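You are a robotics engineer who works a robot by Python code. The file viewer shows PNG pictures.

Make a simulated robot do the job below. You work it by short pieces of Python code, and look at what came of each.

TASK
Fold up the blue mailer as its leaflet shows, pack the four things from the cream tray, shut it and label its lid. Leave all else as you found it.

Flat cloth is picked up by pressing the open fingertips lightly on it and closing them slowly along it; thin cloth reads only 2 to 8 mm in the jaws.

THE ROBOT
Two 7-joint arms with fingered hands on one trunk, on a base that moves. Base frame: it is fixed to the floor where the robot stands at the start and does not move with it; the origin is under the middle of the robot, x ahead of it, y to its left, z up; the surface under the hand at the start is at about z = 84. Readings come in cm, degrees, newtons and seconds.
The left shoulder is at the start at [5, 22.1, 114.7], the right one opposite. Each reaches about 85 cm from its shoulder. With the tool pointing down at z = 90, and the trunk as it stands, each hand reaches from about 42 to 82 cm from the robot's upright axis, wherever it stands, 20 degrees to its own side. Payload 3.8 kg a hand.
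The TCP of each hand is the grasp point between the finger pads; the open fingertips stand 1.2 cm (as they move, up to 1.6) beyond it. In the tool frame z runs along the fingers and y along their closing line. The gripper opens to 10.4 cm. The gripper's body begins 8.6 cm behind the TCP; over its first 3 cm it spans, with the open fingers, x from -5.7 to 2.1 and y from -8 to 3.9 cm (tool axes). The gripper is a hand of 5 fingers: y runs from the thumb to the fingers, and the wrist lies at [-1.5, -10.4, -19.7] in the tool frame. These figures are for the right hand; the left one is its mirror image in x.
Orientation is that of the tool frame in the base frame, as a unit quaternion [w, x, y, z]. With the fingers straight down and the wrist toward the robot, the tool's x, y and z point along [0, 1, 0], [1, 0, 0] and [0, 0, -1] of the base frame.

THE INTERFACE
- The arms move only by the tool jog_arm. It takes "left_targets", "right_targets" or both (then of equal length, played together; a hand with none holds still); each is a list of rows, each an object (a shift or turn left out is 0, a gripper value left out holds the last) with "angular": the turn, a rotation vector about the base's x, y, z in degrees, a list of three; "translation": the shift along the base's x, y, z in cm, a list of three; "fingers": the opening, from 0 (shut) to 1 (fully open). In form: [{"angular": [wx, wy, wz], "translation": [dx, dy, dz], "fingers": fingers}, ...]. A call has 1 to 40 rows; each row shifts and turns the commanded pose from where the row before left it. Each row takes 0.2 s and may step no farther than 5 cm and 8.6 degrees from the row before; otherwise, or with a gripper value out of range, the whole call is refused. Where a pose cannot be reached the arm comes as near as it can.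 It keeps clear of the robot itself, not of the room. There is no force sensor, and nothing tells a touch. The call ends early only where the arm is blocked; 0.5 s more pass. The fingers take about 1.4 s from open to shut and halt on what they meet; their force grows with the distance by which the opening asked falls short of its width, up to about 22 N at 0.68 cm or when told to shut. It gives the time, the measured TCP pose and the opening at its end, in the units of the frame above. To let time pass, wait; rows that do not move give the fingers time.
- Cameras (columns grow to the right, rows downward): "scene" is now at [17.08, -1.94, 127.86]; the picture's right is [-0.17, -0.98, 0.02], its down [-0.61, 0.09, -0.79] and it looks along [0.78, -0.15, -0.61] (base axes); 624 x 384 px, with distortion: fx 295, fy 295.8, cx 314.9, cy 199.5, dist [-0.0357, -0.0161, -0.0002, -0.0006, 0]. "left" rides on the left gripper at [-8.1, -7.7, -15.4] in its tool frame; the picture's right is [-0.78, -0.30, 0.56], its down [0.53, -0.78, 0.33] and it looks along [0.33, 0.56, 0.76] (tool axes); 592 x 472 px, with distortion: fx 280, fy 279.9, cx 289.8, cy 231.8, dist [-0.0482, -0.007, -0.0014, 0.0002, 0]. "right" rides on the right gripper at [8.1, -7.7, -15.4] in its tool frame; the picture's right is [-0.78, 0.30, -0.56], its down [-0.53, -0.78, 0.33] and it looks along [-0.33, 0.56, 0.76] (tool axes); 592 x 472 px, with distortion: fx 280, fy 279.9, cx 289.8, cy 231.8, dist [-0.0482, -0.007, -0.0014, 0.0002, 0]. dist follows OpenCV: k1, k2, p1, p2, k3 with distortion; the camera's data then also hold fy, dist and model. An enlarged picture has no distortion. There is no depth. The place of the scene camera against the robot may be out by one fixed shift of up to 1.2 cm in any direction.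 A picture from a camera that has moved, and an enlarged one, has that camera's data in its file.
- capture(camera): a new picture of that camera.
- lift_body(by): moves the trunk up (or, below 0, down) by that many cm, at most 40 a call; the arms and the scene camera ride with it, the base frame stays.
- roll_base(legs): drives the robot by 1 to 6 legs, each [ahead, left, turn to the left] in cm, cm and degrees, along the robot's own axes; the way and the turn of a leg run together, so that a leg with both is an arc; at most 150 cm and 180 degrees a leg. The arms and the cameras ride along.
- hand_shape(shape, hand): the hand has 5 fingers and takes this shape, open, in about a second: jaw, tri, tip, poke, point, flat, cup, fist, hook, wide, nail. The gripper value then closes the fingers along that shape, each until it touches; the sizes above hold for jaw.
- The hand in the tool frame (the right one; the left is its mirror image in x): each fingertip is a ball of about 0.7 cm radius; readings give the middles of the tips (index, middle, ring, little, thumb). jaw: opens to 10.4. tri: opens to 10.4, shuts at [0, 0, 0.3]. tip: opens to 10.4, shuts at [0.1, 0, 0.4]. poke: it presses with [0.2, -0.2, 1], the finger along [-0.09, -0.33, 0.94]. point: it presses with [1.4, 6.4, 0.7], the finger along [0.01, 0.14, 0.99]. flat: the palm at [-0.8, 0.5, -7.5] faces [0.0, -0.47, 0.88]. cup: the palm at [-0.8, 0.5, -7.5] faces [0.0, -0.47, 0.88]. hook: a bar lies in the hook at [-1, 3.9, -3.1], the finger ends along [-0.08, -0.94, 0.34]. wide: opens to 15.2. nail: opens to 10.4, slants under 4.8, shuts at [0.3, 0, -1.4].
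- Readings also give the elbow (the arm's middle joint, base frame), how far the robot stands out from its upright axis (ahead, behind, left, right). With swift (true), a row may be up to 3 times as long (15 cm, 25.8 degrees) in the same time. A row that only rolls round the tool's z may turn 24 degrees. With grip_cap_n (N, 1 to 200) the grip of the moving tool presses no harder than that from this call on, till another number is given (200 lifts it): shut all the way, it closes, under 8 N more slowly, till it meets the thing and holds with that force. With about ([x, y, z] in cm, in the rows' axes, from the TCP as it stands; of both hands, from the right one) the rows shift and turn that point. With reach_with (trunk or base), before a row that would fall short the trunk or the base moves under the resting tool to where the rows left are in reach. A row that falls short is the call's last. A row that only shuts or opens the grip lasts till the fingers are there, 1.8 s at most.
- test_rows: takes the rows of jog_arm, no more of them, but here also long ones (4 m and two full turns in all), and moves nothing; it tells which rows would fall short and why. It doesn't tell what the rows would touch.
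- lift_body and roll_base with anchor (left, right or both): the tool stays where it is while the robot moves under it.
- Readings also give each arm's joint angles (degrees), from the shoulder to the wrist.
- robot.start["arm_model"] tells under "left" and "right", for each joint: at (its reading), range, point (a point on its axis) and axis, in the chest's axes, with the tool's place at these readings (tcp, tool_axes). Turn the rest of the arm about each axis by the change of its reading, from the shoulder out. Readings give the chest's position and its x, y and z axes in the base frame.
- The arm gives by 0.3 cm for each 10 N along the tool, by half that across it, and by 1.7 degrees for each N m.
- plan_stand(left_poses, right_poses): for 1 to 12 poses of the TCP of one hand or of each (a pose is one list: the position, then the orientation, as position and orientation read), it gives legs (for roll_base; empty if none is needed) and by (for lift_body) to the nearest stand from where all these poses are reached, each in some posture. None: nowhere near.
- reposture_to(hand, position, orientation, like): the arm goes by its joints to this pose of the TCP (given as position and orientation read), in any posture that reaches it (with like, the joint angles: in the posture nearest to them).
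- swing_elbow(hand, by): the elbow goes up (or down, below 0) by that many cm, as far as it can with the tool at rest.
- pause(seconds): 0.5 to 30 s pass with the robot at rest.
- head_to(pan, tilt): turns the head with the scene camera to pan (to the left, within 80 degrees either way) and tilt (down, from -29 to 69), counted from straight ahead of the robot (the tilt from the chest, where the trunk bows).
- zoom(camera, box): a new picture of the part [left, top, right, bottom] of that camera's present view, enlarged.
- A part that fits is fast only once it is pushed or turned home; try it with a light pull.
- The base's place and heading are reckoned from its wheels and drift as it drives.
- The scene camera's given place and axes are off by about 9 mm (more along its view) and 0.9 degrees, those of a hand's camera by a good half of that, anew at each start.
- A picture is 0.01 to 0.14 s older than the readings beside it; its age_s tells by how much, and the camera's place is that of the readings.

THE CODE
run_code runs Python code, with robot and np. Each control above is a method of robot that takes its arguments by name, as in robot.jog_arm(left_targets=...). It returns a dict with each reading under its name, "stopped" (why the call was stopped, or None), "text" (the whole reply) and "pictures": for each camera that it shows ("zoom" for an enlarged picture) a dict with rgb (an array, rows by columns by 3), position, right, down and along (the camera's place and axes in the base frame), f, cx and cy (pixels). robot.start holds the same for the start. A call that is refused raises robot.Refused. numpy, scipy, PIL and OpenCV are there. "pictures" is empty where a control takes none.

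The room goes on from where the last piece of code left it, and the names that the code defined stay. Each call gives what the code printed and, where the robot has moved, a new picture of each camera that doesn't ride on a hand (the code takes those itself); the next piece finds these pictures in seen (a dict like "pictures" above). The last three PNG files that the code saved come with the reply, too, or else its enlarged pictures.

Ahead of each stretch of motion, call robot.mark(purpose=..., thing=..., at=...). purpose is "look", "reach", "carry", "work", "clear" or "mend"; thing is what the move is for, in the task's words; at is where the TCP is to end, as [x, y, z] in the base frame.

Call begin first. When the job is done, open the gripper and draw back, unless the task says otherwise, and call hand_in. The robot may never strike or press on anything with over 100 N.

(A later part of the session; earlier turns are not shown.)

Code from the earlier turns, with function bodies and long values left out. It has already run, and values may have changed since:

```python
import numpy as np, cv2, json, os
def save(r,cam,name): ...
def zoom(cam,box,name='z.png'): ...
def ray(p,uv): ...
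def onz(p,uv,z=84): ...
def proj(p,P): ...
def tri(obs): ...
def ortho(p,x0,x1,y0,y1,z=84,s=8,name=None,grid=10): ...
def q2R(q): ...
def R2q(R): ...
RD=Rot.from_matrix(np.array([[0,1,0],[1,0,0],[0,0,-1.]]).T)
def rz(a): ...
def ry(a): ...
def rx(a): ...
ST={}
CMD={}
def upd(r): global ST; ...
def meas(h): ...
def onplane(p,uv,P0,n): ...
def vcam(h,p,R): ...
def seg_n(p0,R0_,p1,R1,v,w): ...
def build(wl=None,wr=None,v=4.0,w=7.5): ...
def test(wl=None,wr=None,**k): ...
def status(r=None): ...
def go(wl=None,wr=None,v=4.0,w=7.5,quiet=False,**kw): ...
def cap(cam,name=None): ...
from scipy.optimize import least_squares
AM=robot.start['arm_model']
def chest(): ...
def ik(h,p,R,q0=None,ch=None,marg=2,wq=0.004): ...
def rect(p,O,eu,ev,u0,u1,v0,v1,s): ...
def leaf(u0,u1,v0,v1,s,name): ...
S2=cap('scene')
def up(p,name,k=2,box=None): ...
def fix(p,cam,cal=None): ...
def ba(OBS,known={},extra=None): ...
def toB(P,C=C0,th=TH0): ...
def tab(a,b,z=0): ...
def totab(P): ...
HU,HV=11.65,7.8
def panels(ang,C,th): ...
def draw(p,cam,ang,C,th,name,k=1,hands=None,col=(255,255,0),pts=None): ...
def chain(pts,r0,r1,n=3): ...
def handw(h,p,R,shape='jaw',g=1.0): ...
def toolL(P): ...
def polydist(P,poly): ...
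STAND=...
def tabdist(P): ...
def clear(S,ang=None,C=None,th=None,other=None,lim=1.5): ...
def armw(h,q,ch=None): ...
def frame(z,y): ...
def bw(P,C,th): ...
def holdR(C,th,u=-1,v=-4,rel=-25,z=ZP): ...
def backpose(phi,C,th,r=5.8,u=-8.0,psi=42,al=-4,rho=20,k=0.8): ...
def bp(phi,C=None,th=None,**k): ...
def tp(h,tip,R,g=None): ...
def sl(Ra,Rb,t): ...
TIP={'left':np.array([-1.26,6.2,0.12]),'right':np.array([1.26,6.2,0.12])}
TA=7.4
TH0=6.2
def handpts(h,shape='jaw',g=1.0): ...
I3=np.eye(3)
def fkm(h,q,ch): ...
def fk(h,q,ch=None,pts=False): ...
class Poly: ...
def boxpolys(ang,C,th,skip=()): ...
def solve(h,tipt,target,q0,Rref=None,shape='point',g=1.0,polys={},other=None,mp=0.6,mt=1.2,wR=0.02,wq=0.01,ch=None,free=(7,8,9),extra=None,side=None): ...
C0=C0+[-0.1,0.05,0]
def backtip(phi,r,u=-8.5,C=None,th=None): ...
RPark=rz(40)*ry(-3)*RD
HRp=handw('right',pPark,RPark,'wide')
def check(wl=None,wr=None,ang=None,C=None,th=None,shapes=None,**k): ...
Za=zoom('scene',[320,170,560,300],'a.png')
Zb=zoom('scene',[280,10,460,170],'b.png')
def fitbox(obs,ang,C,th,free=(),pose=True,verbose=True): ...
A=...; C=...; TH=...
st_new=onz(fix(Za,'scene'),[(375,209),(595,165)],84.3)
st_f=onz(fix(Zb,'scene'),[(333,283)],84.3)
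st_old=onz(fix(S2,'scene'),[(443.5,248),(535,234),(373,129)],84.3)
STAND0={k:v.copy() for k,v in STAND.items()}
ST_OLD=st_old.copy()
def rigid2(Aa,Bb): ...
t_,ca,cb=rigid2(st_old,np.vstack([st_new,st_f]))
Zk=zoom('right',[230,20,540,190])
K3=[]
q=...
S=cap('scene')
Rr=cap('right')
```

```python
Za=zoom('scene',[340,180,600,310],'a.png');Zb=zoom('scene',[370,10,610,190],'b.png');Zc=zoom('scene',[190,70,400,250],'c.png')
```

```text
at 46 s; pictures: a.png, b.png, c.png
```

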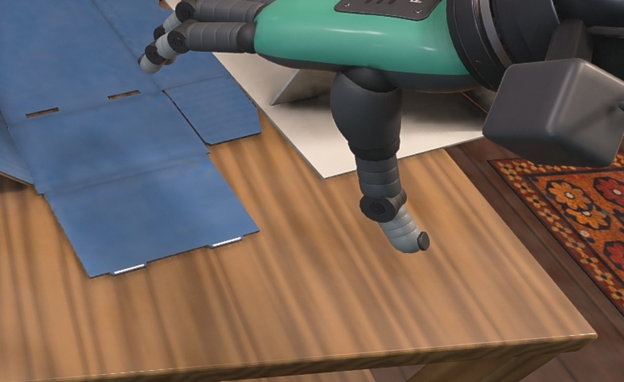

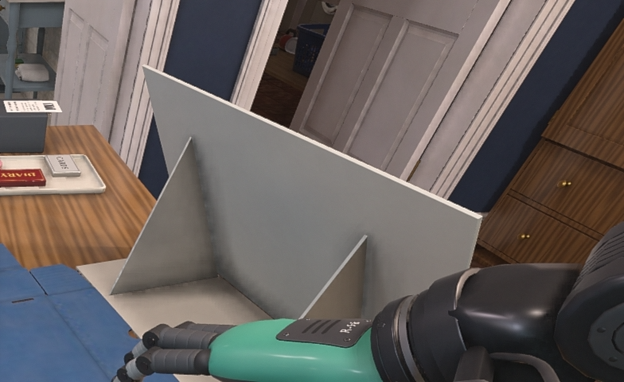

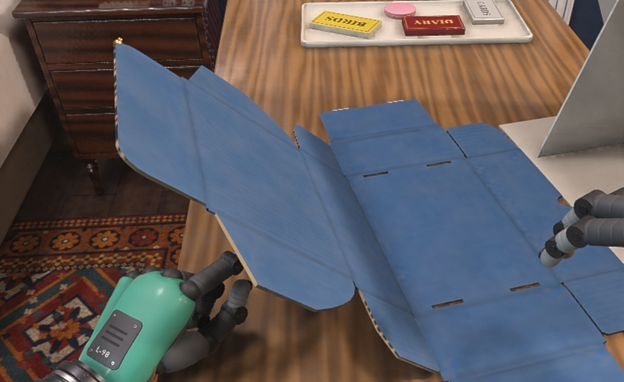

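```python
A,C,TH=fitbox([('scene',Za,[('IL',(7.1,7.1),(90,277)),('IL',(-7.1,7.1),(259,231)),('eFL',3,(262,132)),('OL',(-7.85,7.8),(209,152))]),
 ('scene',Zc,[('WL',5,(216,213)),('WL',4,(255,285)),('WR',5,(201,66)),('IR',(-7.1,7.1),(320,114)),('IR',(7.1,7.1),(417,99)),('eBL',3,(398,356)),('bot',(-11.1,5.65),(433,307)),('bot',(11.1,5.65),(363,176)),('bot',(11.1,-5.65),(452,161)),('L',2,(185,80))]),
 ],{'B':45},C,TH,['B','L'])
st_new=onz(fix(Za,'scene'),[(325,178),(271,105)],84.3);st_f=onz(fix(Zb,'scene'),[(76,266),(111,294)],84.3)
old=np.array([ST_OLD[0],[57.75,-20.25,84.3],ST_OLD[2],[82.6,-15.0,84.3]])
new=np.vstack([st_new,st_f]);t_,ca,cb=rigid2(old,new);print(new,t_,cb-ca,(rz(t_).apply(old-ca)+cb-new))
for k in STAND: STAND[k]=rz(t_).apply(STAND0[k]-ca)+cb
print(STAND, totab(STAND['board']))
draw(S,'scene',A,C,TH,'a.png',2,pts=np.vstack(list(STAND.values())))
```

```text
C [69.37 -6.49 84.25] th 18.6 {'B': np.float64(43.8), 'L': np.float64(-2.3)} res [-0.2 -0.1 -0.  -0.1 -0.1 -0.   0.1  0.   2.4  4.6  4.5  1.7 -0.1 -0.1  0.1  0.   0.1  0.3 -0.1 -0.3 -0.1 -0.1  0.1  0.1  0.   0.3 -0.4 -0.3]
[[ 51.11 -28.84  84.3 ]
 [ 59.43 -27.1   84.3 ]
 [ 91.32 -15.21  84.3 ]
 [ 83.77 -19.18  84.3 ]] 6.664121009588682 [ 1.28 -5.48  0.  ] [[ 0.24  0.08  0.  ]
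 [ 0.05 -0.04  0.  ]
 [-0.06 -0.18  0.  ]
 [-0.22  0.14  0.  ]]
{'board': array([[ 57.73, -47.13,  84.1 ],
       [ 97.35, -33.74,  84.1 ],
       [ 91.9 , -18.98, 111.  ],
       [ 52.42, -32.65, 111.  ]]), 'brn': array([[ 59.39, -27.18,  84.2 ],
       [ 65.48, -44.51,  84.2 ],
       [ 60.98, -31.85, 106.5 ]]), 'brf': array([[ 83.36, -19.17,  84.2 ],
       [ 89.4 , -36.38,  84.2 ],
       [ 84.91, -23.82, 106.5 ]])} [[ 18.3  -66.64   0.1 ]
 [ 59.31 -58.47   0.1 ]
 [ 55.81 -43.12  27.  ]
 [ 14.89 -51.6   27.  ]]
at 46 s; pictures: a.png
```

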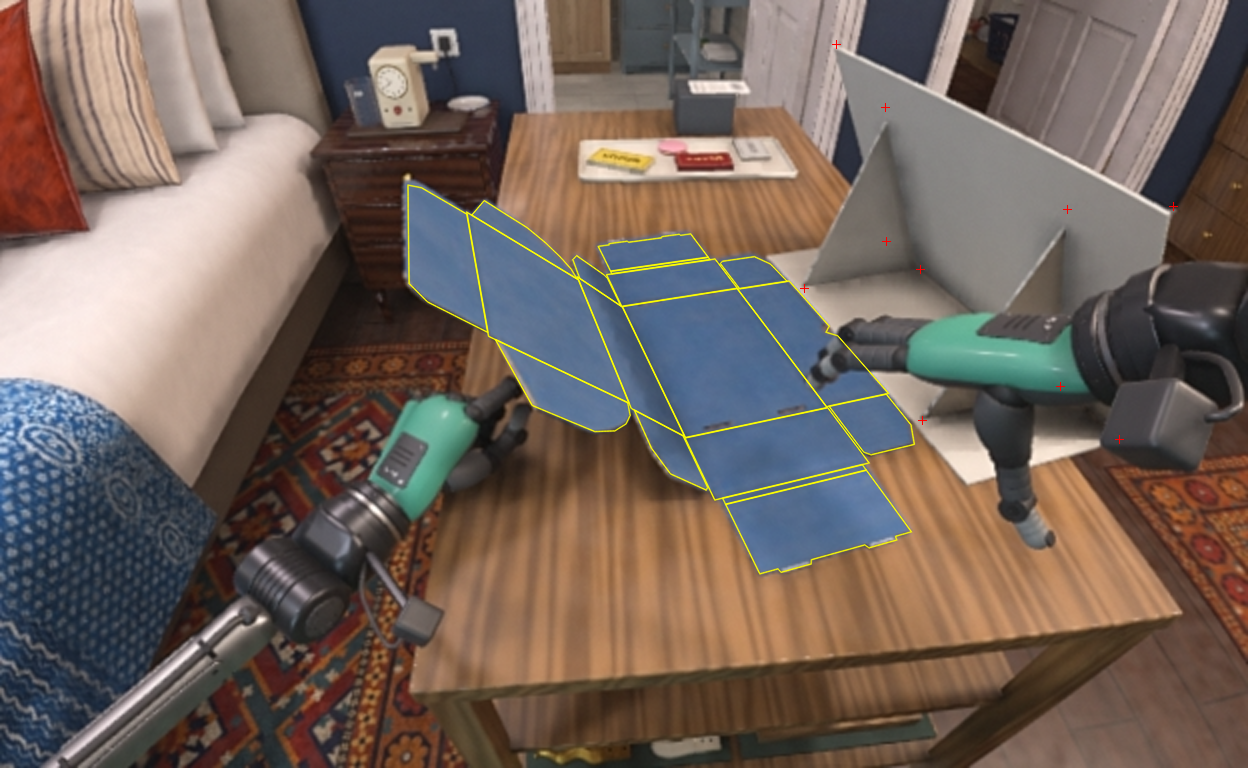

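```python
A={'B':43.8,'L':-2.3}
PLATE0=np.array([ST_OLD[0],ST_OLD[1],ST_OLD[1]+ST_OLD[2]-ST_OLD[0],ST_OLD[2]]);PLATE=rz(t_).apply(PLATE0-ca)+cb
def wingpose(ang,C,th,u=-12.4,s=7.0,gam=15,back=0):
    R,t=panels(ang,C,th)[1]['L'];g=np.radians(gam)
    Rt=R*frame([np.cos(g),-np.sin(g),0],[0,0,-1]);return t+R.apply([u,s,-0.13])-back*Rt.apply([0,0,1]),Rt
CF=tab(10.5,-13,0.25);THF=TA-90
print(CF)
path=[(C,TH),(C+[-4,5,0],TH-2),(np.array([59,3,84.25]),TH-15),(np.array([52,5.5,84.25]),TH-40),(np.array([46.5,5.8,84.25]),TH-70),(CF,THF)]
pl=Poly(PLATE,0)
for gam in(15,):
  q=np.array([20,10,-40,120,0,-70,-120.])
  for c,t in path:
    p,R=wingpose(A,c,t,gam=gam);q,e1,e2=ik('left',p,R,q)
    P=np.vstack([v for k,v in panels(A,c,t)[0].items() if k in('F','eFL','eFR','IR','OR')])
    print(c,round(t),p,q.round(0),round(e1,1),round(e2,1),'plate',pl.d(P).min().round(1),clear(np.vstack([handw('left',p,R,'jaw',0.05),armw('left',q)]),A,c,t,lim=2))
  for phi in(60,80,100,120,140,155,162):
    a={'B':phi};p,R=wingpose(a,CF,THF,gam=gam);q,e1,e2=ik('left',p,R,q)
    print(phi,p,q.round(0),round(e1,1),round(e2,1),clear(np.vstack([handw('left',p,R,'jaw',0.05),armw('left',q)]),a,CF,THF,lim=2))
p,R=wingpose(A,C,TH);print(np.degrees((R*CMD['left'][1].inv()).magnitude()),(CMD['left'][1].inv()*R).as_rotvec(degrees=True))
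```

```text
[43.09  5.06 84.25]
[69.37 -6.49 84.25] 19 [51.67  7.18 94.05] [  33.    3.  -49.  111.  -36. -113. -167.] 0.0 0.0 plate 0.1 L:0.6(idx9) WL:0.1(idx9)
[65.37 -1.49 84.25] 17 [48.16 12.79 94.05] [  25.   14.  -46.  126.  -34. -113. -170.] 0.0 0.0 plate 5.7 L:0.6(idx9) WL:0.1(idx9)
[59.    3.   84.25] 4 [45.44 20.79 94.05] [  14.   38.  -34.  142.  -15. -100. -170.] 1.0 2.4 plate 9.2 L:0.6(idx9) WL:0.1(idx9)
[52.    5.5  84.25] -21 [47.23 27.35 94.05] [ -48.   77.   34.  142.   22.  -46. -170.] 0.0 0.2 plate 9.4 L:0.6(idx9) WL:0.1(idx9)
[46.5   5.8  84.25] -51 [53.3  27.11 94.05] [ -18.  115.   -4.  114.   23.    6. -160.] 0.0 0.0 plate 6.3 L:0.6(idx9) WL:0.1(idx9)
[43.09  5.06 84.25] -83 [59.95 19.75 94.05] [ -53.  140.   20.   78.   26.   44. -163.] 0.0 0.0 plate 6.6 L:0.6(idx9) WL:0.1(lit9)
60 [56.58 19.32 96.83] [ -50.  118.   33.   97.    6.   26. -170.] 0.0 0.0 L:0.6(idx9) WL:0.1(lit9)
80 [51.87 18.7  98.61] [ -64.   98.   55.  114.  -21.   13. -170.] 0.2 2.2 L:0.6(idx9) WL:0.1(lit9)
100 [46.84 18.05 98.65] [ -13.   59.    8.  124.  -60.   21. -170.] 0.0 0.1 L:0.6(idx9) WL:0.1(lit9)
120 [42.1  17.44 96.96] [ -18.   26.   18.  134.  -90.   40. -170.] 1.4 11.4 L:0.6(idx9) WL:0.1(idx9)
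140 [38.22 16.93 93.73] [ -64.  103.   16.  120. -114.  -69. -145.] 0.0 0.1 L:0.6(idx9) WL:0.1(lit9)
155 [36.16 16.66 90.54] [ -64.  128.    0.  116. -105.  -95. -164.] 1.2 5.3 L:0.6(idx9) WL:0.1(idx9) IL:-0.4(flange)
162 [35.49 16.58 88.89] [ -64.  126.    0.  115. -109.  -93. -170.] 2.1 9.2 table:2.0(thumb6) eFL:0.6(thumb3) L:0.6(idx9) WL:0.1(lit9) OL:0.7(thumb3) SL:1.6(thumb2) IL:-0.9(palm)
151.72024017030623 [ -58.71  -14.2  -139.18]
at 46 s; pictures: none, as the robot has not moved
```

```python
def ik(h,p,R,q0=None,ch=None,marg=2,wq=0.004,soft=0.03):
    ch=ch or chest();rg=np.array(AM[h]['range']);lo=rg[:,0]+marg;hi=rg[:,1]-marg
    q0=np.array(ST[h+'_joint angles'] if q0 is None else q0,float);Rm=R.as_matrix()
    def f(q):
        a,b,_=fkm(h,q,ch);E=b@Rm.T
        return np.r_[a-p,(E-I3).ravel()*12.2,wq*(q-q0),soft*0.2*np.maximum(0,np.maximum(rg[:,0]+15-q,q-rg[:,1]+15))]
    s=least_squares(f,np.clip(q0,lo+.01,hi-.01),bounds=(lo,hi),max_nfev=60,x_scale=10)
    a,b=fk(h,s.x,ch);return s.x,np.linalg.norm(a-p),np.degrees((b*R.inv()).magnitude())
def chs(dx=0,dy=0,dth=0,dz=0):
    c,A_=chest();b=np.array(ST['robot x, y, heading'][:2]+[0]);Rm=rz(dth).as_matrix();return Rm@(c-b)+b+[dx,dy,dz],Rm@A_
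def allik(h,p,R,ch=None,n=30):
    rg=np.array(AM[h]['range']);rs=np.random.RandomState(0);out=[]
    for i in range(n):
        q0=np.r_[20,30,0,90,rs.uniform(rg[4:,0],rg[4:,1])];q,e1,e2=ik(h,p,R,q0,ch,wq=0.002)
        if e1<0.2 and e2<1 and all(np.abs(q[4:]-o[4:]).max()>70 for o in out): out.append(q)
    return out
ch8=chs(-8)
CF=tab(10.2,-13,0.25)
def gp(c,t): return wingpose(A,c,t)[0]
path=[(C,TH),(C+[-2.5,5,0],TH-2),(np.array([62,2.5,84.25]),TH-15),(np.array([55.5,4.5,84.25]),TH-38),(np.array([48.5,5.2,84.25]),TH-68),(CF,THF)]
for gam in (15,):
 for q in allik('left',*wingpose(A,C,TH,gam=gam),ch8):
  print('branch',q.round(0))
  for i in range(len(path)):
    for f_ in ((1,) if i==0 else (0.33,0.66,1)):
        c=path[max(i-1,0)][0]*(1-f_)+path[i][0]*f_;t=path[max(i-1,0)][1]*(1-f_)+path[i][1]*f_
        p,R=wingpose(A,c,t,gam=gam);q,e1,e2=ik('left',p,R,q,ch8)
    P=np.vstack([v for k,v in panels(A,c,t)[0].items() if k in('F','eFL','eFR','IR','OR')])
    print(round(t),p,q.round(0),round(e1,1),round(e2,1),'plate',pl.d(P).min().round(1))
  for phi in(60,80,100,120,140,155):
    a={'B':phi};p,R=wingpose(a,CF,THF,gam=gam);q,e1,e2=ik('left',p,R,q,ch8)
    print('  ',phi,p,q.round(0),round(e1,1),round(e2,1))
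```

```text
branch [ 28. -19. -27.  95. 125.  90.  -2.]
19 [51.67  7.18 94.05] [ 30. -15. -30.  95. 129.  93.   0.] 0.0 0.0 plate 0.1
17 [49.66 12.79 94.05] [ 25.  -6. -28. 108. 136.  94.  -5.] 0.0 0.0 plate 5.3
4 [48.44 20.29 94.05] [ 15.   4. -15. 124. 155.  83. -22.] 0.0 0.0 plate 7.8
-19 [49.97 26.17 94.05] [ 21. -21.  13. 122. 162.  78. -73.] 0.9 12.1 plate 7.9
-49 [54.55 26.73 94.05] [  78.  -21.   80.   85.  162.  100. -146.] 1.6 6.9 plate 5.2
-83 [59.65 19.72 94.05] [  86.   -9.   86.   47.  153.   97. -156.] 0.0 0.0 plate 6.6
   60 [56.28 19.28 96.83] [  83.  -21.   82.   72.  162.  103. -170.] 0.4 3.0
   80 [51.57 18.67 98.61] [  84.  -21.   78.   76.  162.  111. -170.] 3.3 23.3
   100 [46.54 18.01 98.65] [  82.  -21.   74.   78.  162.  113. -170.] 7.7 43.1
   120 [41.8  17.4  96.96] [  76.  -21.   62.   82.  162.  113. -170.] 11.7 64.8
   140 [37.92 16.89 93.73] [ -8.  40.  -2. 108. 162. -40. -79.] 0.0 0.0
   155 [35.86 16.63 90.54] [ -7.  28.   1.  99. 155. -58. -91.] 0.0 0.0
branch [  85.   18.  -92.   95. -153.  106.   57.]
19 [51.67  7.18 94.05] [  87.   18.  -95.   95. -151.  105.   58.] 0.0 0.0 plate 0.1
17 [49.66 12.79 94.05] [  91.   30. -100.  108. -149.  102.   61.] 0.0 0.0 plate 5.3
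4 [48.44 20.29 94.05] [  99.   53. -109.  124. -155.   83.   52.] 0.0 0.0 plate 7.8
-19 [49.97 26.17 94.05] [ 104.   76. -115.  122. -155.   45.   25.] 0.0 0.0 plate 7.9
-49 [54.55 26.73 94.05] [  99.   72. -108.   96.  -74.   20.  -73.] 0.0 0.1 plate 5.2
-83 [59.65 19.72 94.05] [  86.   41.  -85.   47.  -41.   60. -131.] 0.0 0.0 plate 6.6
   60 [56.28 19.28 96.83] [  82.   57.  -82.   75.  -44.   40. -138.] 0.0 0.0
   80 [51.57 18.67 98.61] [  70.   69.  -72.   96.  -39.   23. -157.] 0.0 0.0
   100 [46.54 18.01 98.65] [  16.   59.  -15.  108.  -58.   22. -170.] 0.0 0.1
   120 [41.8  17.4  96.96] [  -2.   32.    8.  121.  -90.   35. -170.] 1.1 10.1
   140 [37.92 16.89 93.73] [   6.   67.  -31.  108. -148.  -43. -117.] 0.0 0.0
   155 [35.86 16.63 90.54] [   8.   61.  -37.   99. -154.  -58. -127.] 0.0 0.0
branch [  42.    0.  -44.   95.  -31. -104. -166.]
19 [51.67  7.18 94.05] [  43.    2.  -46.   95.  -28. -105. -165.] 0.0 0.0 plate 0.1
17 [49.66 12.79 94.05] [  42.   16.  -48.  108.  -18. -107. -163.] 0.0 0.0 plate 5.3
4 [48.44 20.29 94.05] [  40.   44.  -46.  124.    2.  -92. -162.] 0.0 0.0 plate 7.8
-19 [49.97 26.17 94.05] [  50.   75.  -57.  122.   27.  -50. -170.] 0.0 0.0 plate 7.9
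-49 [54.55 26.73 94.05] [ 127.   64. -145.   96.  -34.   10. -102.] 0.0 0.2 plate 5.2
-83 [59.65 19.72 94.05] [  99.   39. -116.   47.  -14.   56. -140.] 0.0 0.0 plate 6.6
   60 [56.28 19.28 96.83] [ 102.   56. -112.   75.  -18.   35. -152.] 0.0 0.0
   80 [51.57 18.67 98.61] [  87.   70.  -93.   96.  -22.   20. -170.] 0.0 0.0
   100 [46.54 18.01 98.65] [  16.   59.  -15.  108.  -58.   22. -170.] 0.0 0.1
   120 [41.8  17.4  96.96] [  -2.   32.    8.  121.  -90.   35. -170.] 1.1 10.1
   140 [37.92 16.89 93.73] [   6.   67.  -31.  108. -148.  -43. -117.] 0.0 0.0
   155 [35.86 16.63 90.54] [   8.   61.  -37.   99. -154.  -58. -127.] 0.0 0.0
at 46 s; pictures: none, as the robot has not moved
```

```python
def ps(h,tip,R,g=None): return (np.array(tip,float)-R.apply(TIP[h]),R,g)
C2=np.array([68.3,3.2,84.25]);TH2=1.0
t0=bw([-7.5,8.14,1.3],C,TH);t1=bw([-7.5,8.14,1.3],C2,TH2);print(t0,t1)
Rpush=rz(48)*ry(-12)*RD
pre=bw([-8,5.5,2.2],C,TH)
qL=np.array(ST['left_joint angles'])
def backkey(phi,r_,Cc,Tt,q,other=None,u=-8.5):
    Rref=rz(Tt)*rx(0.6*phi)*rz(-40)*ry(6+phi*0.1)*rx(-20)*frame([1,0,0],[0,0,1])
    p,R,q,c=solve('left',TIP['left'],backtip(phi,r_,u=u,C=Cc,th=Tt),q,Rref,polys=boxpolys({'B':phi},Cc,Tt),other=other,mp=0.4,wR=0.03,wq=0.004);return (p,R,None),q,c
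kL,qL,c=backkey(30,14,C2,TH2,qL);print(kL[0],qL,c)
WR=[ps('right',(54,-8,91),sl(RPark,Rpush,0.6)),ps('right',pre,Rpush),ps('right',t0-rz(TH).apply([0,0.3,0]),Rpush)]
WL=[(CMD['left'][0]*0.6+kL[0]*0.4,sl(CMD['left'][1],kL[1],0.4),None),(CMD['left'][0]*0.2+kL[0]*0.8,sl(CMD['left'][1],kL[1],0.8),None),kL]
check(WL,WR,A,C,TH,shapes={'right':'point'},lim=2)
print(clear(handw('left',kL[0],kL[1],'point'),A,C2,TH2,lim=4))
tm=(t0+t1)/2+[-0.5,0,0]
WR2=[ps('right',tm,rz(-4)*Rpush),ps('right',t1,rz(-8)*Rpush)]
print(clear(handw('right',*WR2[-1][:2],'point'),A,C2,TH2,lim=4))
test(WL+[None,None],WR+WR2);
```

```text
[59.66 -1.18 85.55] [60.66 11.21 85.55]
[57.89 24.7  84.42] [ 13.15  45.45 -28.34  82.95  29.4   40.94  25.12] 0.06641345033204232
0 left [54.6 14.4 85.6]  table:1.4(thumb3)
1 left [55.1 16.  85.4]  table:0.9(cam)
2 left [55.6 17.6 85.2]  table:0.7(thumb3)
3 left [56.1 19.2 85. ]  table:0.8(thumb3)
4 left [56.6 20.7 84.9]  table:1.7(thumb4)
5 right [56.9 -9.2 85.3]  table:1.8(idx9) bot:1.5(idx9)
6 left [57.9 24.7 84.4] [ 13.  46. -29.  83.  30.  41.  25.] 
6 right [56.6 -6.8 84.4] [ 39.  28. -32.  98.  53. -61. -15.] table:0.8(idx9) bot:0.6(idx9) B:0.2(idx9)
L:3.1(idx9) WL:3.5(idx7)
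table:0.8(idx9) bot:0.6(idx9) B:0.0(idx9) eBL:2.9(thumb9) OL:2.2(thumb6)
11 rows: every row is in reach
left fingertips at the last pose, as now bent (base frame): [[59.4, 23.3, 90.7], [53.5, 28.5, 85.4], [53.7, 30.0, 85.0], [54.0, 31.2, 85.1], [56.0, 24.4, 88.4]]
right fingertips at the last pose, as now bent (base frame): [[62.3, 11.7, 87.6], [63.5, 10.5, 87.5], [64.6, 9.2, 87.9], [65.0, 7.1, 89.8], [50.3, 0.8, 84.2]]
at 46 s; pictures: scene
```

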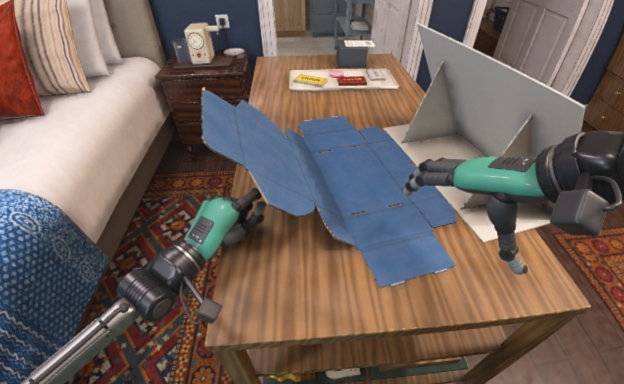

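```python
WL=[(CMD['left'][0]*0.65+kL[0]*0.35+[0,0,1.3],sl(CMD['left'][1],kL[1],0.25),None),(CMD['left'][0]*0.25+kL[0]*0.75+[0,0,1.2],sl(CMD['left'][1],kL[1],0.7),None),kL]
check(WL,WR,A,C,TH,shapes={'right':'point'},lim=1.5)
robot.mark(purpose='mend',thing='blue mailer',at=[float(x) for x in WR2[-1][0]])
r=robot.hand_shape(shape='point',hand='right');upd(r)
go(WL,WR,v=3.5,quiet=True)
go(wr=WR2,v=1.6)
S=cap('scene');draw(S,'scene',A,C2,TH2,'a.png',2,pts=PLATE)
Rr=cap('right');draw(Rr,'right',A,C2,TH2,'b.png',1.5)
```

```text
5 right [56.9 -9.2 85.3]  bot:1.5(idx9)
6 left [57.9 24.7 84.4] [ 13.  46. -29.  83.  30.  41.  25.] 
6 right [56.6 -6.8 84.4] [ 39.  28. -32.  98.  53. -61. -15.] table:0.8(idx9) bot:0.6(idx9) B:0.2(idx9)
left [57.94 24.58 84.51] err [ 0.05 -0.12  0.09] rot err [0.1 0.1 0.2] w 9.6 J [13.7, 45.8, -29.4, 82.9, 30.8, 40.9, 24.0] elb [9.72, 41.95, 93.62]
right [56.91  6.17 84.77] err [ 0.11 -0.16  0.39] rot err [0.2 0.  0.3] w 0.0 J [45.4, 12.6, -44.9, 92.1, 29.5, -60.8, 8.1] elb [24.37, -26.11, 92.96]
t 51.7 chest [1.09, 0.03, 115.28] base [-0.07, 0.18, 0.1] stopped None
at 52 s; pictures: scene, a.png, b.png
```

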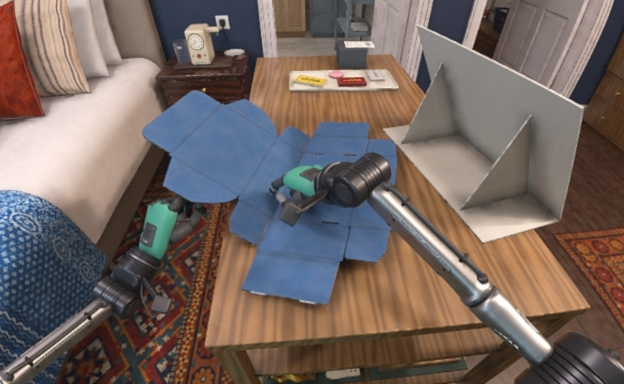

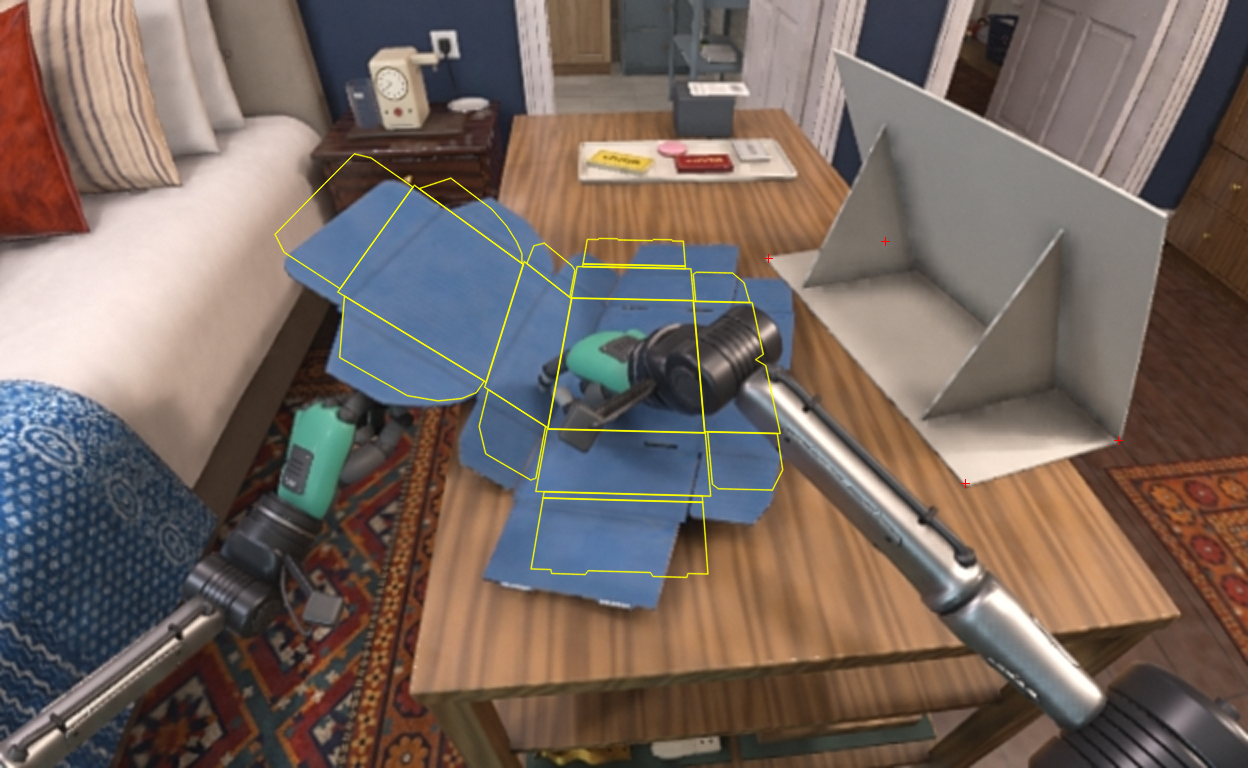

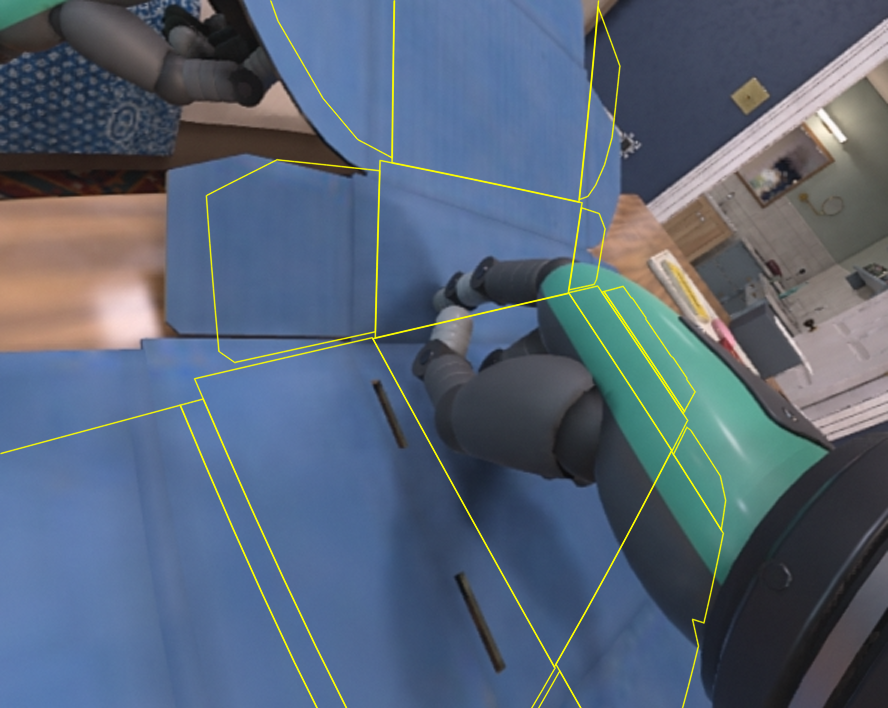

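```python
_pan=panels
def panels(ang,C,th):
    a={k:v for k,v in ang.items() if k not in('tilt','roll','dz')};out,FR=_pan(a,C,th)
    if any(k in ang for k in('tilt','roll','dz')):
        tl=ang.get('tilt',0);ro=ang.get('roll',0)
        piv=bw([-HU if ro>0 else HU,HV if tl>=0 else -HV,-0.25],C,th);Q=rz(th)*rx(-tl)*ry(-ro)*rz(-th);dz=np.array([0,0,ang.get('dz',0)])
        out={k:Q.apply(v-piv)+piv+dz for k,v in out.items()};FR={k:(Q*R,Q.apply(t-piv)+piv+dz) for k,(R,t) in FR.items()}
    return out,FR
Za=zoom('scene',[220,190,410,320],'a.png');Zb=zoom('scene',[130,80,410,250],'b.png');Zl=zoom('left',[150,60,450,300],'c.png')
```

```text
at 52 s; pictures: a.png, b.png, c.png
```

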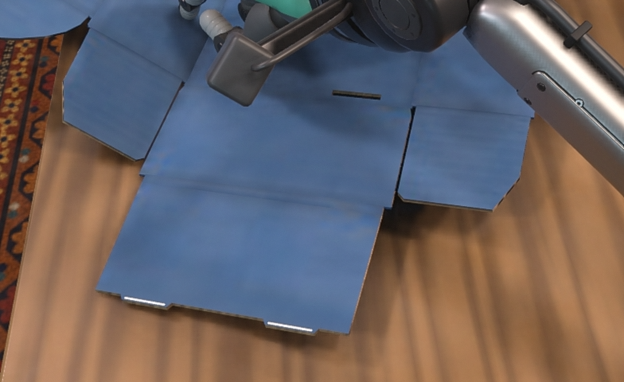

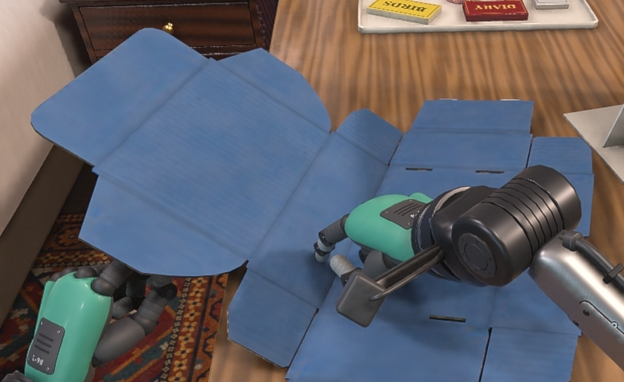

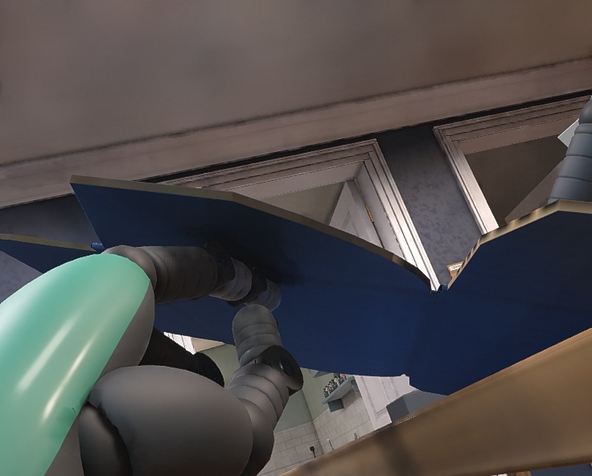

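```python
A,C,TH=fitbox([('scene',Za,[('IL',(7.1,7.1),(97,290)),('IL',(-7.1,7.1),(349,332)),('eFL',3,(492,209)),('OL',(-7.85,7.8),(392,207)),('OL',(7.85,7.8),(139,174)),('eBL',3,(63,121)),('bot',(-11.1,-5.65),(381,97)),('F',(11.5,7.5),(533,117))]),
 ('scene',Zb,[('WL',5,(79,237)),('WR',5,(261,48)),('IR',(-7.1,7.1),(425,100)),('IR',(7.1,7.1),(534,101)),('bot',(11.1,5.65),(405,169)),('bot',(11.1,-5.65),(503,172)),('L',2,(213,58)),('L',3,(93,170))]),
 ('right',Rr,[('eBL',3,(111,113)),('OL',(7.85,7.8),(95,226)),('bot',(-11.1,5.65),(251,254)),('bot',(-11.1,-5.65),(334,447))])],{'B':36,'L':0,'tilt':4},C2,-8,['B','L','tilt'])
draw(S,'scene',A,C,TH,'a.png',2)
pp,FR=panels(A,C,TH);print(pp['F'],pp['eFL'],pp['IL'][[2,11]],totab(C))
print('R tip',toB(meas('right')[0]+meas('right')[1].apply(ST['right_fingertips'][0]),C,TH),ST['right_fingertips'])
print('L tip',toB(meas('left')[0]+meas('left')[1].apply(ST['left_fingertips'][0]),C,TH))
```

```text
C [65.2   1.06 84.25] th -11.4 {'B': np.float64(29.5), 'L': np.float64(12.3), 'tilt': np.float64(7.2)} res [-0.1 -0.2  0.1 -0.   0.3 -0.1  0.1 -0.  -0.  -0.1 -0.2  0.1  0.1 -0.1  0.3 -0.  -0.2 -0.2 -0.2  0.1  0.1  0.2  0.   0.3  0.   0.1  0.2  0.2 -0.1 -0.1 -0.
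 -0.2  0.   0.1 -0.1 -0.2  0.  -0.1  0.2 -0.1]
[[ 74.96  -8.71  86.2 ]
 [ 52.42  -4.16  86.2 ]
 [ 50.94 -11.46  87.14]
 [ 61.24 -13.53  87.14]
 [ 62.41 -12.76  87.02]
 [ 63.2  -13.93  87.14]
 [ 73.49 -16.    87.14]] [[ 52.36  -4.45  86.24]
 [ 45.89  -3.15  86.24]
 [ 45.3   -3.54  86.3 ]
 [ 44.34  -8.3   86.92]
 [ 46.44 -10.04  87.08]
 [ 51.   -11.16  87.1 ]] [[39.9  13.44 84.34]
 [37.11 -0.37 86.11]] [[ 31.91 -19.82   0.25]]
R tip [[-6.43  9.02  1.84]] [[1.38, 6.25, -0.01], [-1.03, -0.78, -5.84], [-2.56, -0.97, -6.32], [-3.77, -1.04, -6.7], [1.82, 3.1, -2.71]]
L tip [[-10.15  20.64   6.32]]
at 52 s; pictures: a.png
```

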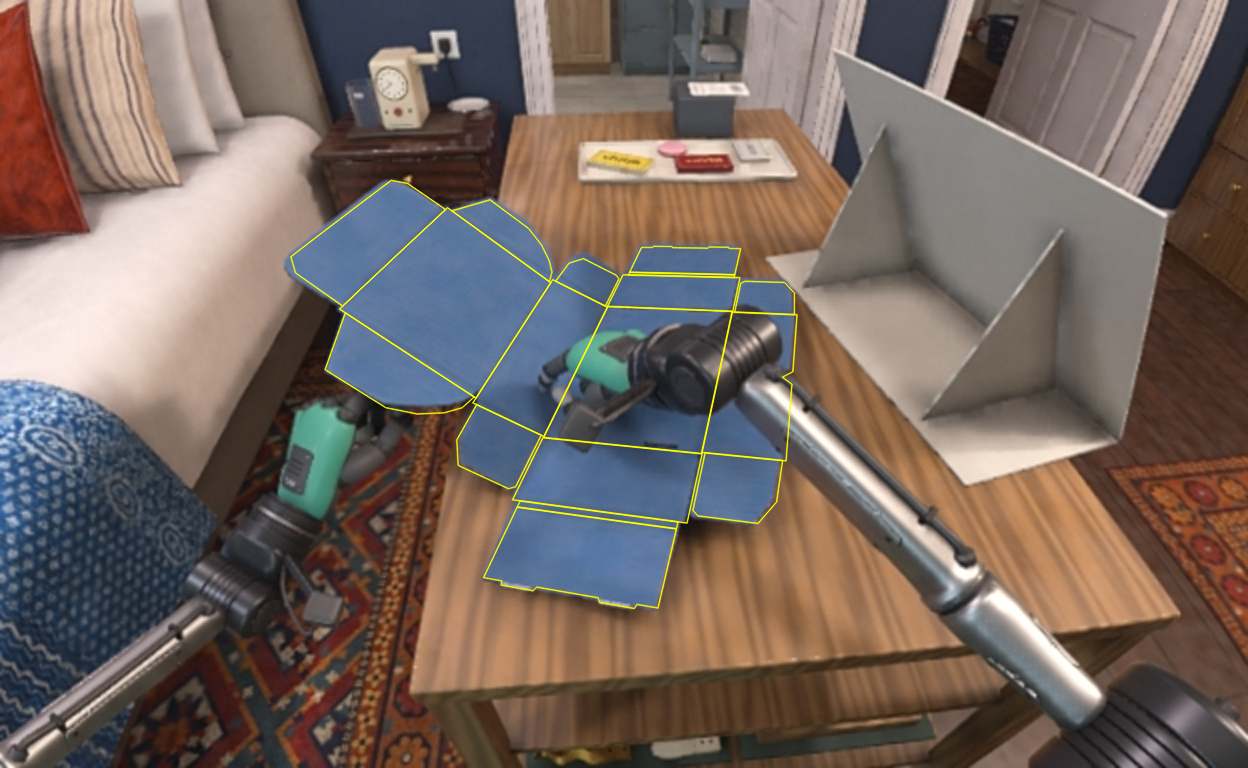

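```python
A={'B':44,'L':0}
sw={}
for phi in(100,125,145,158,170):
    for n,o in boxpolys({'B':phi,'L':3},C,TH).items():
        if n in('L','T','WL','eBL'): sw[n+str(phi)]=o
tgH=bw([-20.5,-5.0,0.62],C,TH)
pHh,RHh,qR,c=solve('right',TIP['right'],tgH,ST['right_joint angles'],rz(50)*ry(-28)*RD,polys=sw,mp=1.2,mt=1.0,wR=0.03,wq=0.003,free=(8,9))
HR=np.vstack([handw('right',pHh,RHh,'point'),armw('right',qR)]);print(tgH,pHh,qR.round(0),c,RHh.apply([[0,0,1],[0,1,0]]),clear(HR,{'B':165},C,TH,lim=3))
q=np.array(ST['left_joint angles']);KB={}
for phi,r_ in[(44,12.5),(58,11),(74,9),(90,7.2),(104,6.6),(118,6.6),(132,6.6),(146,6.6),(158,6.6),(168,6.6)]:
    Rref=rz(TH)*rx(0.55*phi)*rz(-42)*ry(6+phi*0.12)*rx(-20)*frame([1,0,0],[0,0,1])
    a={'B':phi};p,R,q,c=solve('left',TIP['left'],backtip(phi,r_,u=-8.3,C=C,th=TH),q,Rref,polys=boxpolys(a,C,TH),other=HR,mp=0.4,wR=0.03,wq=0.004);KB[phi]=(p,R,None)
    print(phi,p,q.round(0),round(c,2),R.apply([0,0,1]),clear(np.vstack([handw('left',p,R,'point'),armw('left',q)]),a,C,TH,HR,lim=2.5))
test(wl=list(KB.values()));
```

```text
[44.12  0.21 84.87] [40.43 -4.51 82.83] [ 17.  51. -44. 135.  16. -45.  29.] 0.11495417953472661 [[ 0.28  0.21 -0.94]
 [ 0.72  0.6   0.35]] table:0.2(idx9) eFL:2.1(ring3) WL:1.9(lit2) OL:0.5(idx9) SL:-0.0(idx9) IL:-0.1(idx9)
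44 [59.58 22.55 86.63] [ 32.  51. -42.  74.   8.  47.  48.] 0.02 [ 0.63 -0.66 -0.41] L:-0.0(idx9) WL:0.6(idx5)
58 [59.   20.54 88.02] [ 33.  57. -44.  85.   4.  36.  48.] 0.0 [ 0.62 -0.59 -0.52] L:-0.0(idx9) WL:0.6(idx5)
74 [58.31 18.21 88.34] [ 35.  61. -47.  95.  -1.  22.  47.] 0.0 [ 0.64 -0.47 -0.61] B:0.8(idx9) L:-0.0(idx9) WL:0.7(idx5)
90 [57.8  16.46 87.96] [ 41.  63. -54. 102.  -8.  11.  48.] 0.0 [ 0.67 -0.34 -0.66] B:-0.0(idx9) eBL:1.4(idx5) L:0.1(idx9) WL:0.8(idx5)
104 [57.45 15.28 88.12] [ 51.  65. -65. 107. -10.   1.  47.] 0.0 [ 0.69 -0.23 -0.68] B:-0.0(idx9) eBL:1.2(idx5) L:0.4(idx8) WL:0.9(idx5)
118 [57.03 14.03 88.54] [ 62.  65. -77. 112.  -3. -10.  37.] 0.01 [ 0.72 -0.11 -0.68] B:-0.0(idx9) eBL:1.2(idx5) L:0.4(idx8) WL:0.9(idx5)
132 [56.6  12.83 88.8 ] [ 71.  63. -85. 116.   9. -22.  22.] 0.01 [ 0.73  0.02 -0.69] B:-0.0(idx9) eBL:1.3(idx5) L:0.4(idx8) WL:1.0(idx5)
146 [56.26 11.68 88.73] [ 76.  59. -89. 118.  13. -33.  14.] 0.0 [ 0.73  0.14 -0.67] B:-0.0(idx9) eBL:1.4(idx5) L:0.5(idx8) WL:1.1(idx6)
158 [55.99 10.8  88.41] [ 78.  55. -91. 119.  13. -43.  10.] 0.0 [ 0.74  0.24 -0.63] B:-0.0(idx9) eBL:1.5(idx5) L:0.5(idx9) WL:1.1(idx6)
168 [55.78 10.16 87.99] [ 78.  51. -93. 119.  12. -50.   7.] 0.0 [ 0.75  0.32 -0.58] table:1.9(idx9) bot:1.6(idx9) B:-0.0(idx9) eBL:1.5(thumb9) L:0.5(idx9) WL:1.2(idx6)
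20 rows: every row is in reach
left fingertips at the last pose, as now bent (base frame): [[57.3, 4.1, 86.5], [51.8, 9.0, 92.3], [52.2, 9.4, 93.8], [52.6, 9.4, 95.0], [54.0, 6.2, 87.9]]
at 52 s; pictures: scene
```

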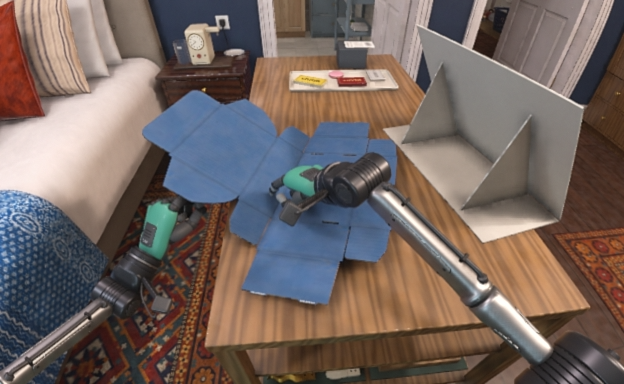

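```python
p,R,_=CMD['right']
WR=[(p+[-0.8,-2.0,2.5],R,None),(pHh*0.6+p*0.4+[0,0,3.5],sl(R,RHh,0.6),None),(pHh+[0,0,1.2],RHh,None)]
check(wr=WR,ang=A,C=C,th=TH,lim=1.2);test(wr=WR)
robot.mark(purpose='reach',thing='blue mailer',at=[float(x) for x in pHh])
go(wr=WR,v=3)
S=cap('scene');draw(S,'scene',A,C,TH,'a.png',2)
Rr=cap('right');draw(Rr,'right',A,C,TH,'b.png',1.5)
```

```text
6 right [40.4 -4.5 84. ] [  9.  44. -34. 136.  20. -50.  18.] SL:1.2(idx9) IL:1.1(idx9)
7 rows: every row is in reach
right fingertips at the last pose, as now bent (base frame): [[44.2, 0.3, 86.3], [39.0, -7.0, 89.3], [39.6, -8.4, 89.7], [40.2, -9.4, 90.1], [40.8, -1.9, 87.7]]
left [57.92 24.59 84.52] err [ 0.03 -0.11  0.1 ] rot err [0.2 0.1 0. ] w 9.6 J [13.8, 45.8, -29.5, 82.8, 30.7, 40.9, 24.0] elb [9.72, 41.95, 93.62]
right [40.31 -4.55 84.1 ] err [-0.12 -0.04  0.07] rot err [-0.1  0.1 -0.2] w 0.0 J [8.9, 43.6, -34.0, 136.5, 20.1, -50.3, 17.9] elb [7.57, -40.88, 92.67]
t 54.1 chest [1.05, 0.03, 115.28] base [-0.07, 0.18, 0.1] stopped None
at 54 s; pictures: scene, a.png, b.png
```

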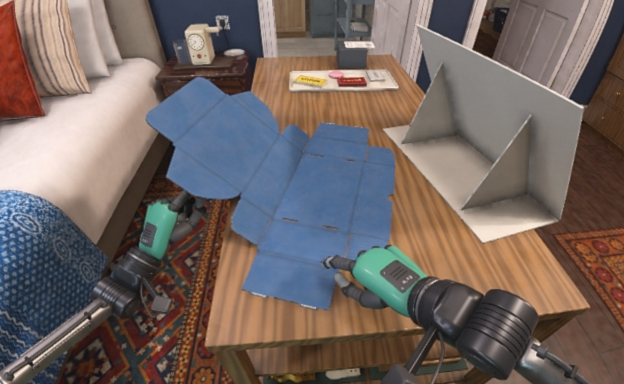

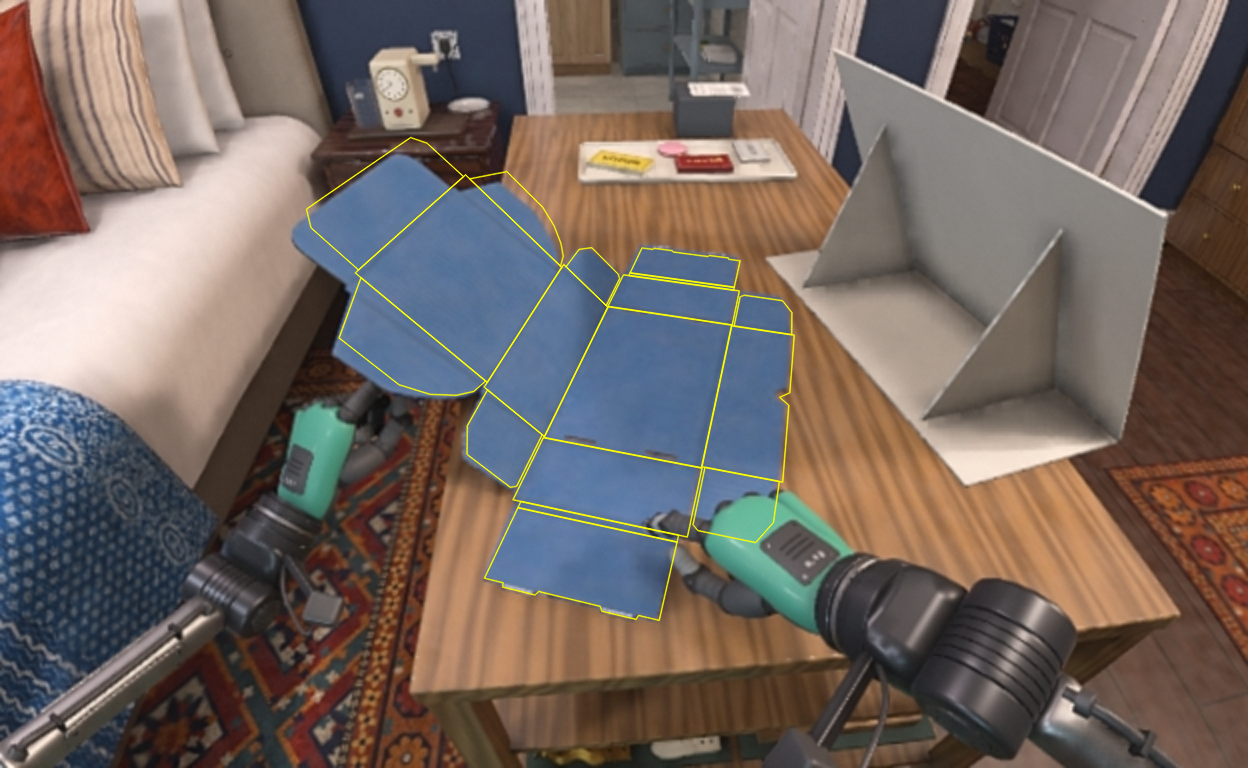

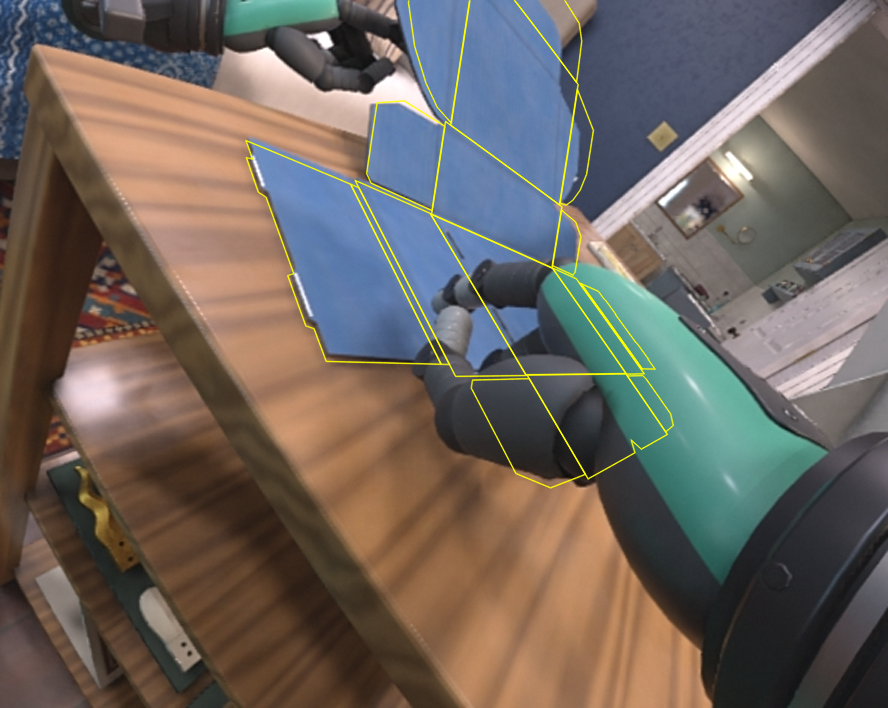

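```python
tgH=bw([-19.2,-5.0,0.15],C,TH);hold=ps('right',tgH,RHh)
robot.mark(purpose='work',thing='back wall of the mailer',at=[float(x) for x in KB[118][0]])
go([None,KB[44]],[(hold[0]+[0,0,0.8],RHh,None),(hold[0],RHh,None,2)],v=3)
print(ST['right_fingertips'][0])
go(wl=[KB[k] for k in(58,74,90,104,118)],v=2.5)
S=cap('scene');draw(S,'scene',{'B':118},C,TH,'a.png',2)
Rr=cap('right');draw(Rr,'right',{'B':118},C,TH,'b.png',1.5)
```

```text
left [59.62 22.53 86.57] err [ 0.04 -0.02 -0.06] rot err [ 0.2 -0.5  0.2] w 9.6 J [34.3, 52.7, -46.9, 74.4, 13.5, 47.0, 44.3] elb [15.57, 44.25, 98.24]
right [41.7  -4.82 82.5 ] err [-0.   -0.05  0.14] rot err [ 0.1  0.1 -0.2] w 0.0 J [9.7, 43.2, -34.5, 132.5, 21.2, -47.1, 16.4] elb [8.21, -41.0, 92.34]
t 55.3 chest [1.08, 0.04, 115.28] base [-0.07, 0.18, 0.1] stopped None
[1.44, 6.57, -0.09]
left [57.05 13.97 88.63] err [ 0.02 -0.06  0.09] rot err [-0.2 -0.2  0. ] w 9.6 J [63.6, 65.5, -78.9, 112.4, -5.0, -9.7, 39.8] elb [17.35, 47.2, 107.04]
right [41.84 -4.9  82.7 ] err [ 0.14 -0.13  0.34] rot err [ 0.1 -0.  -0.2] w 0.0 J [9.6, 43.2, -34.4, 132.5, 21.1, -46.9, 16.5] elb [8.21, -41.0, 92.34]
t 57.9 chest [1.05, 0.05, 115.28] base [-0.07, 0.18, 0.1] stopped None
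at 58 s; pictures: scene, a.png, b.png
```

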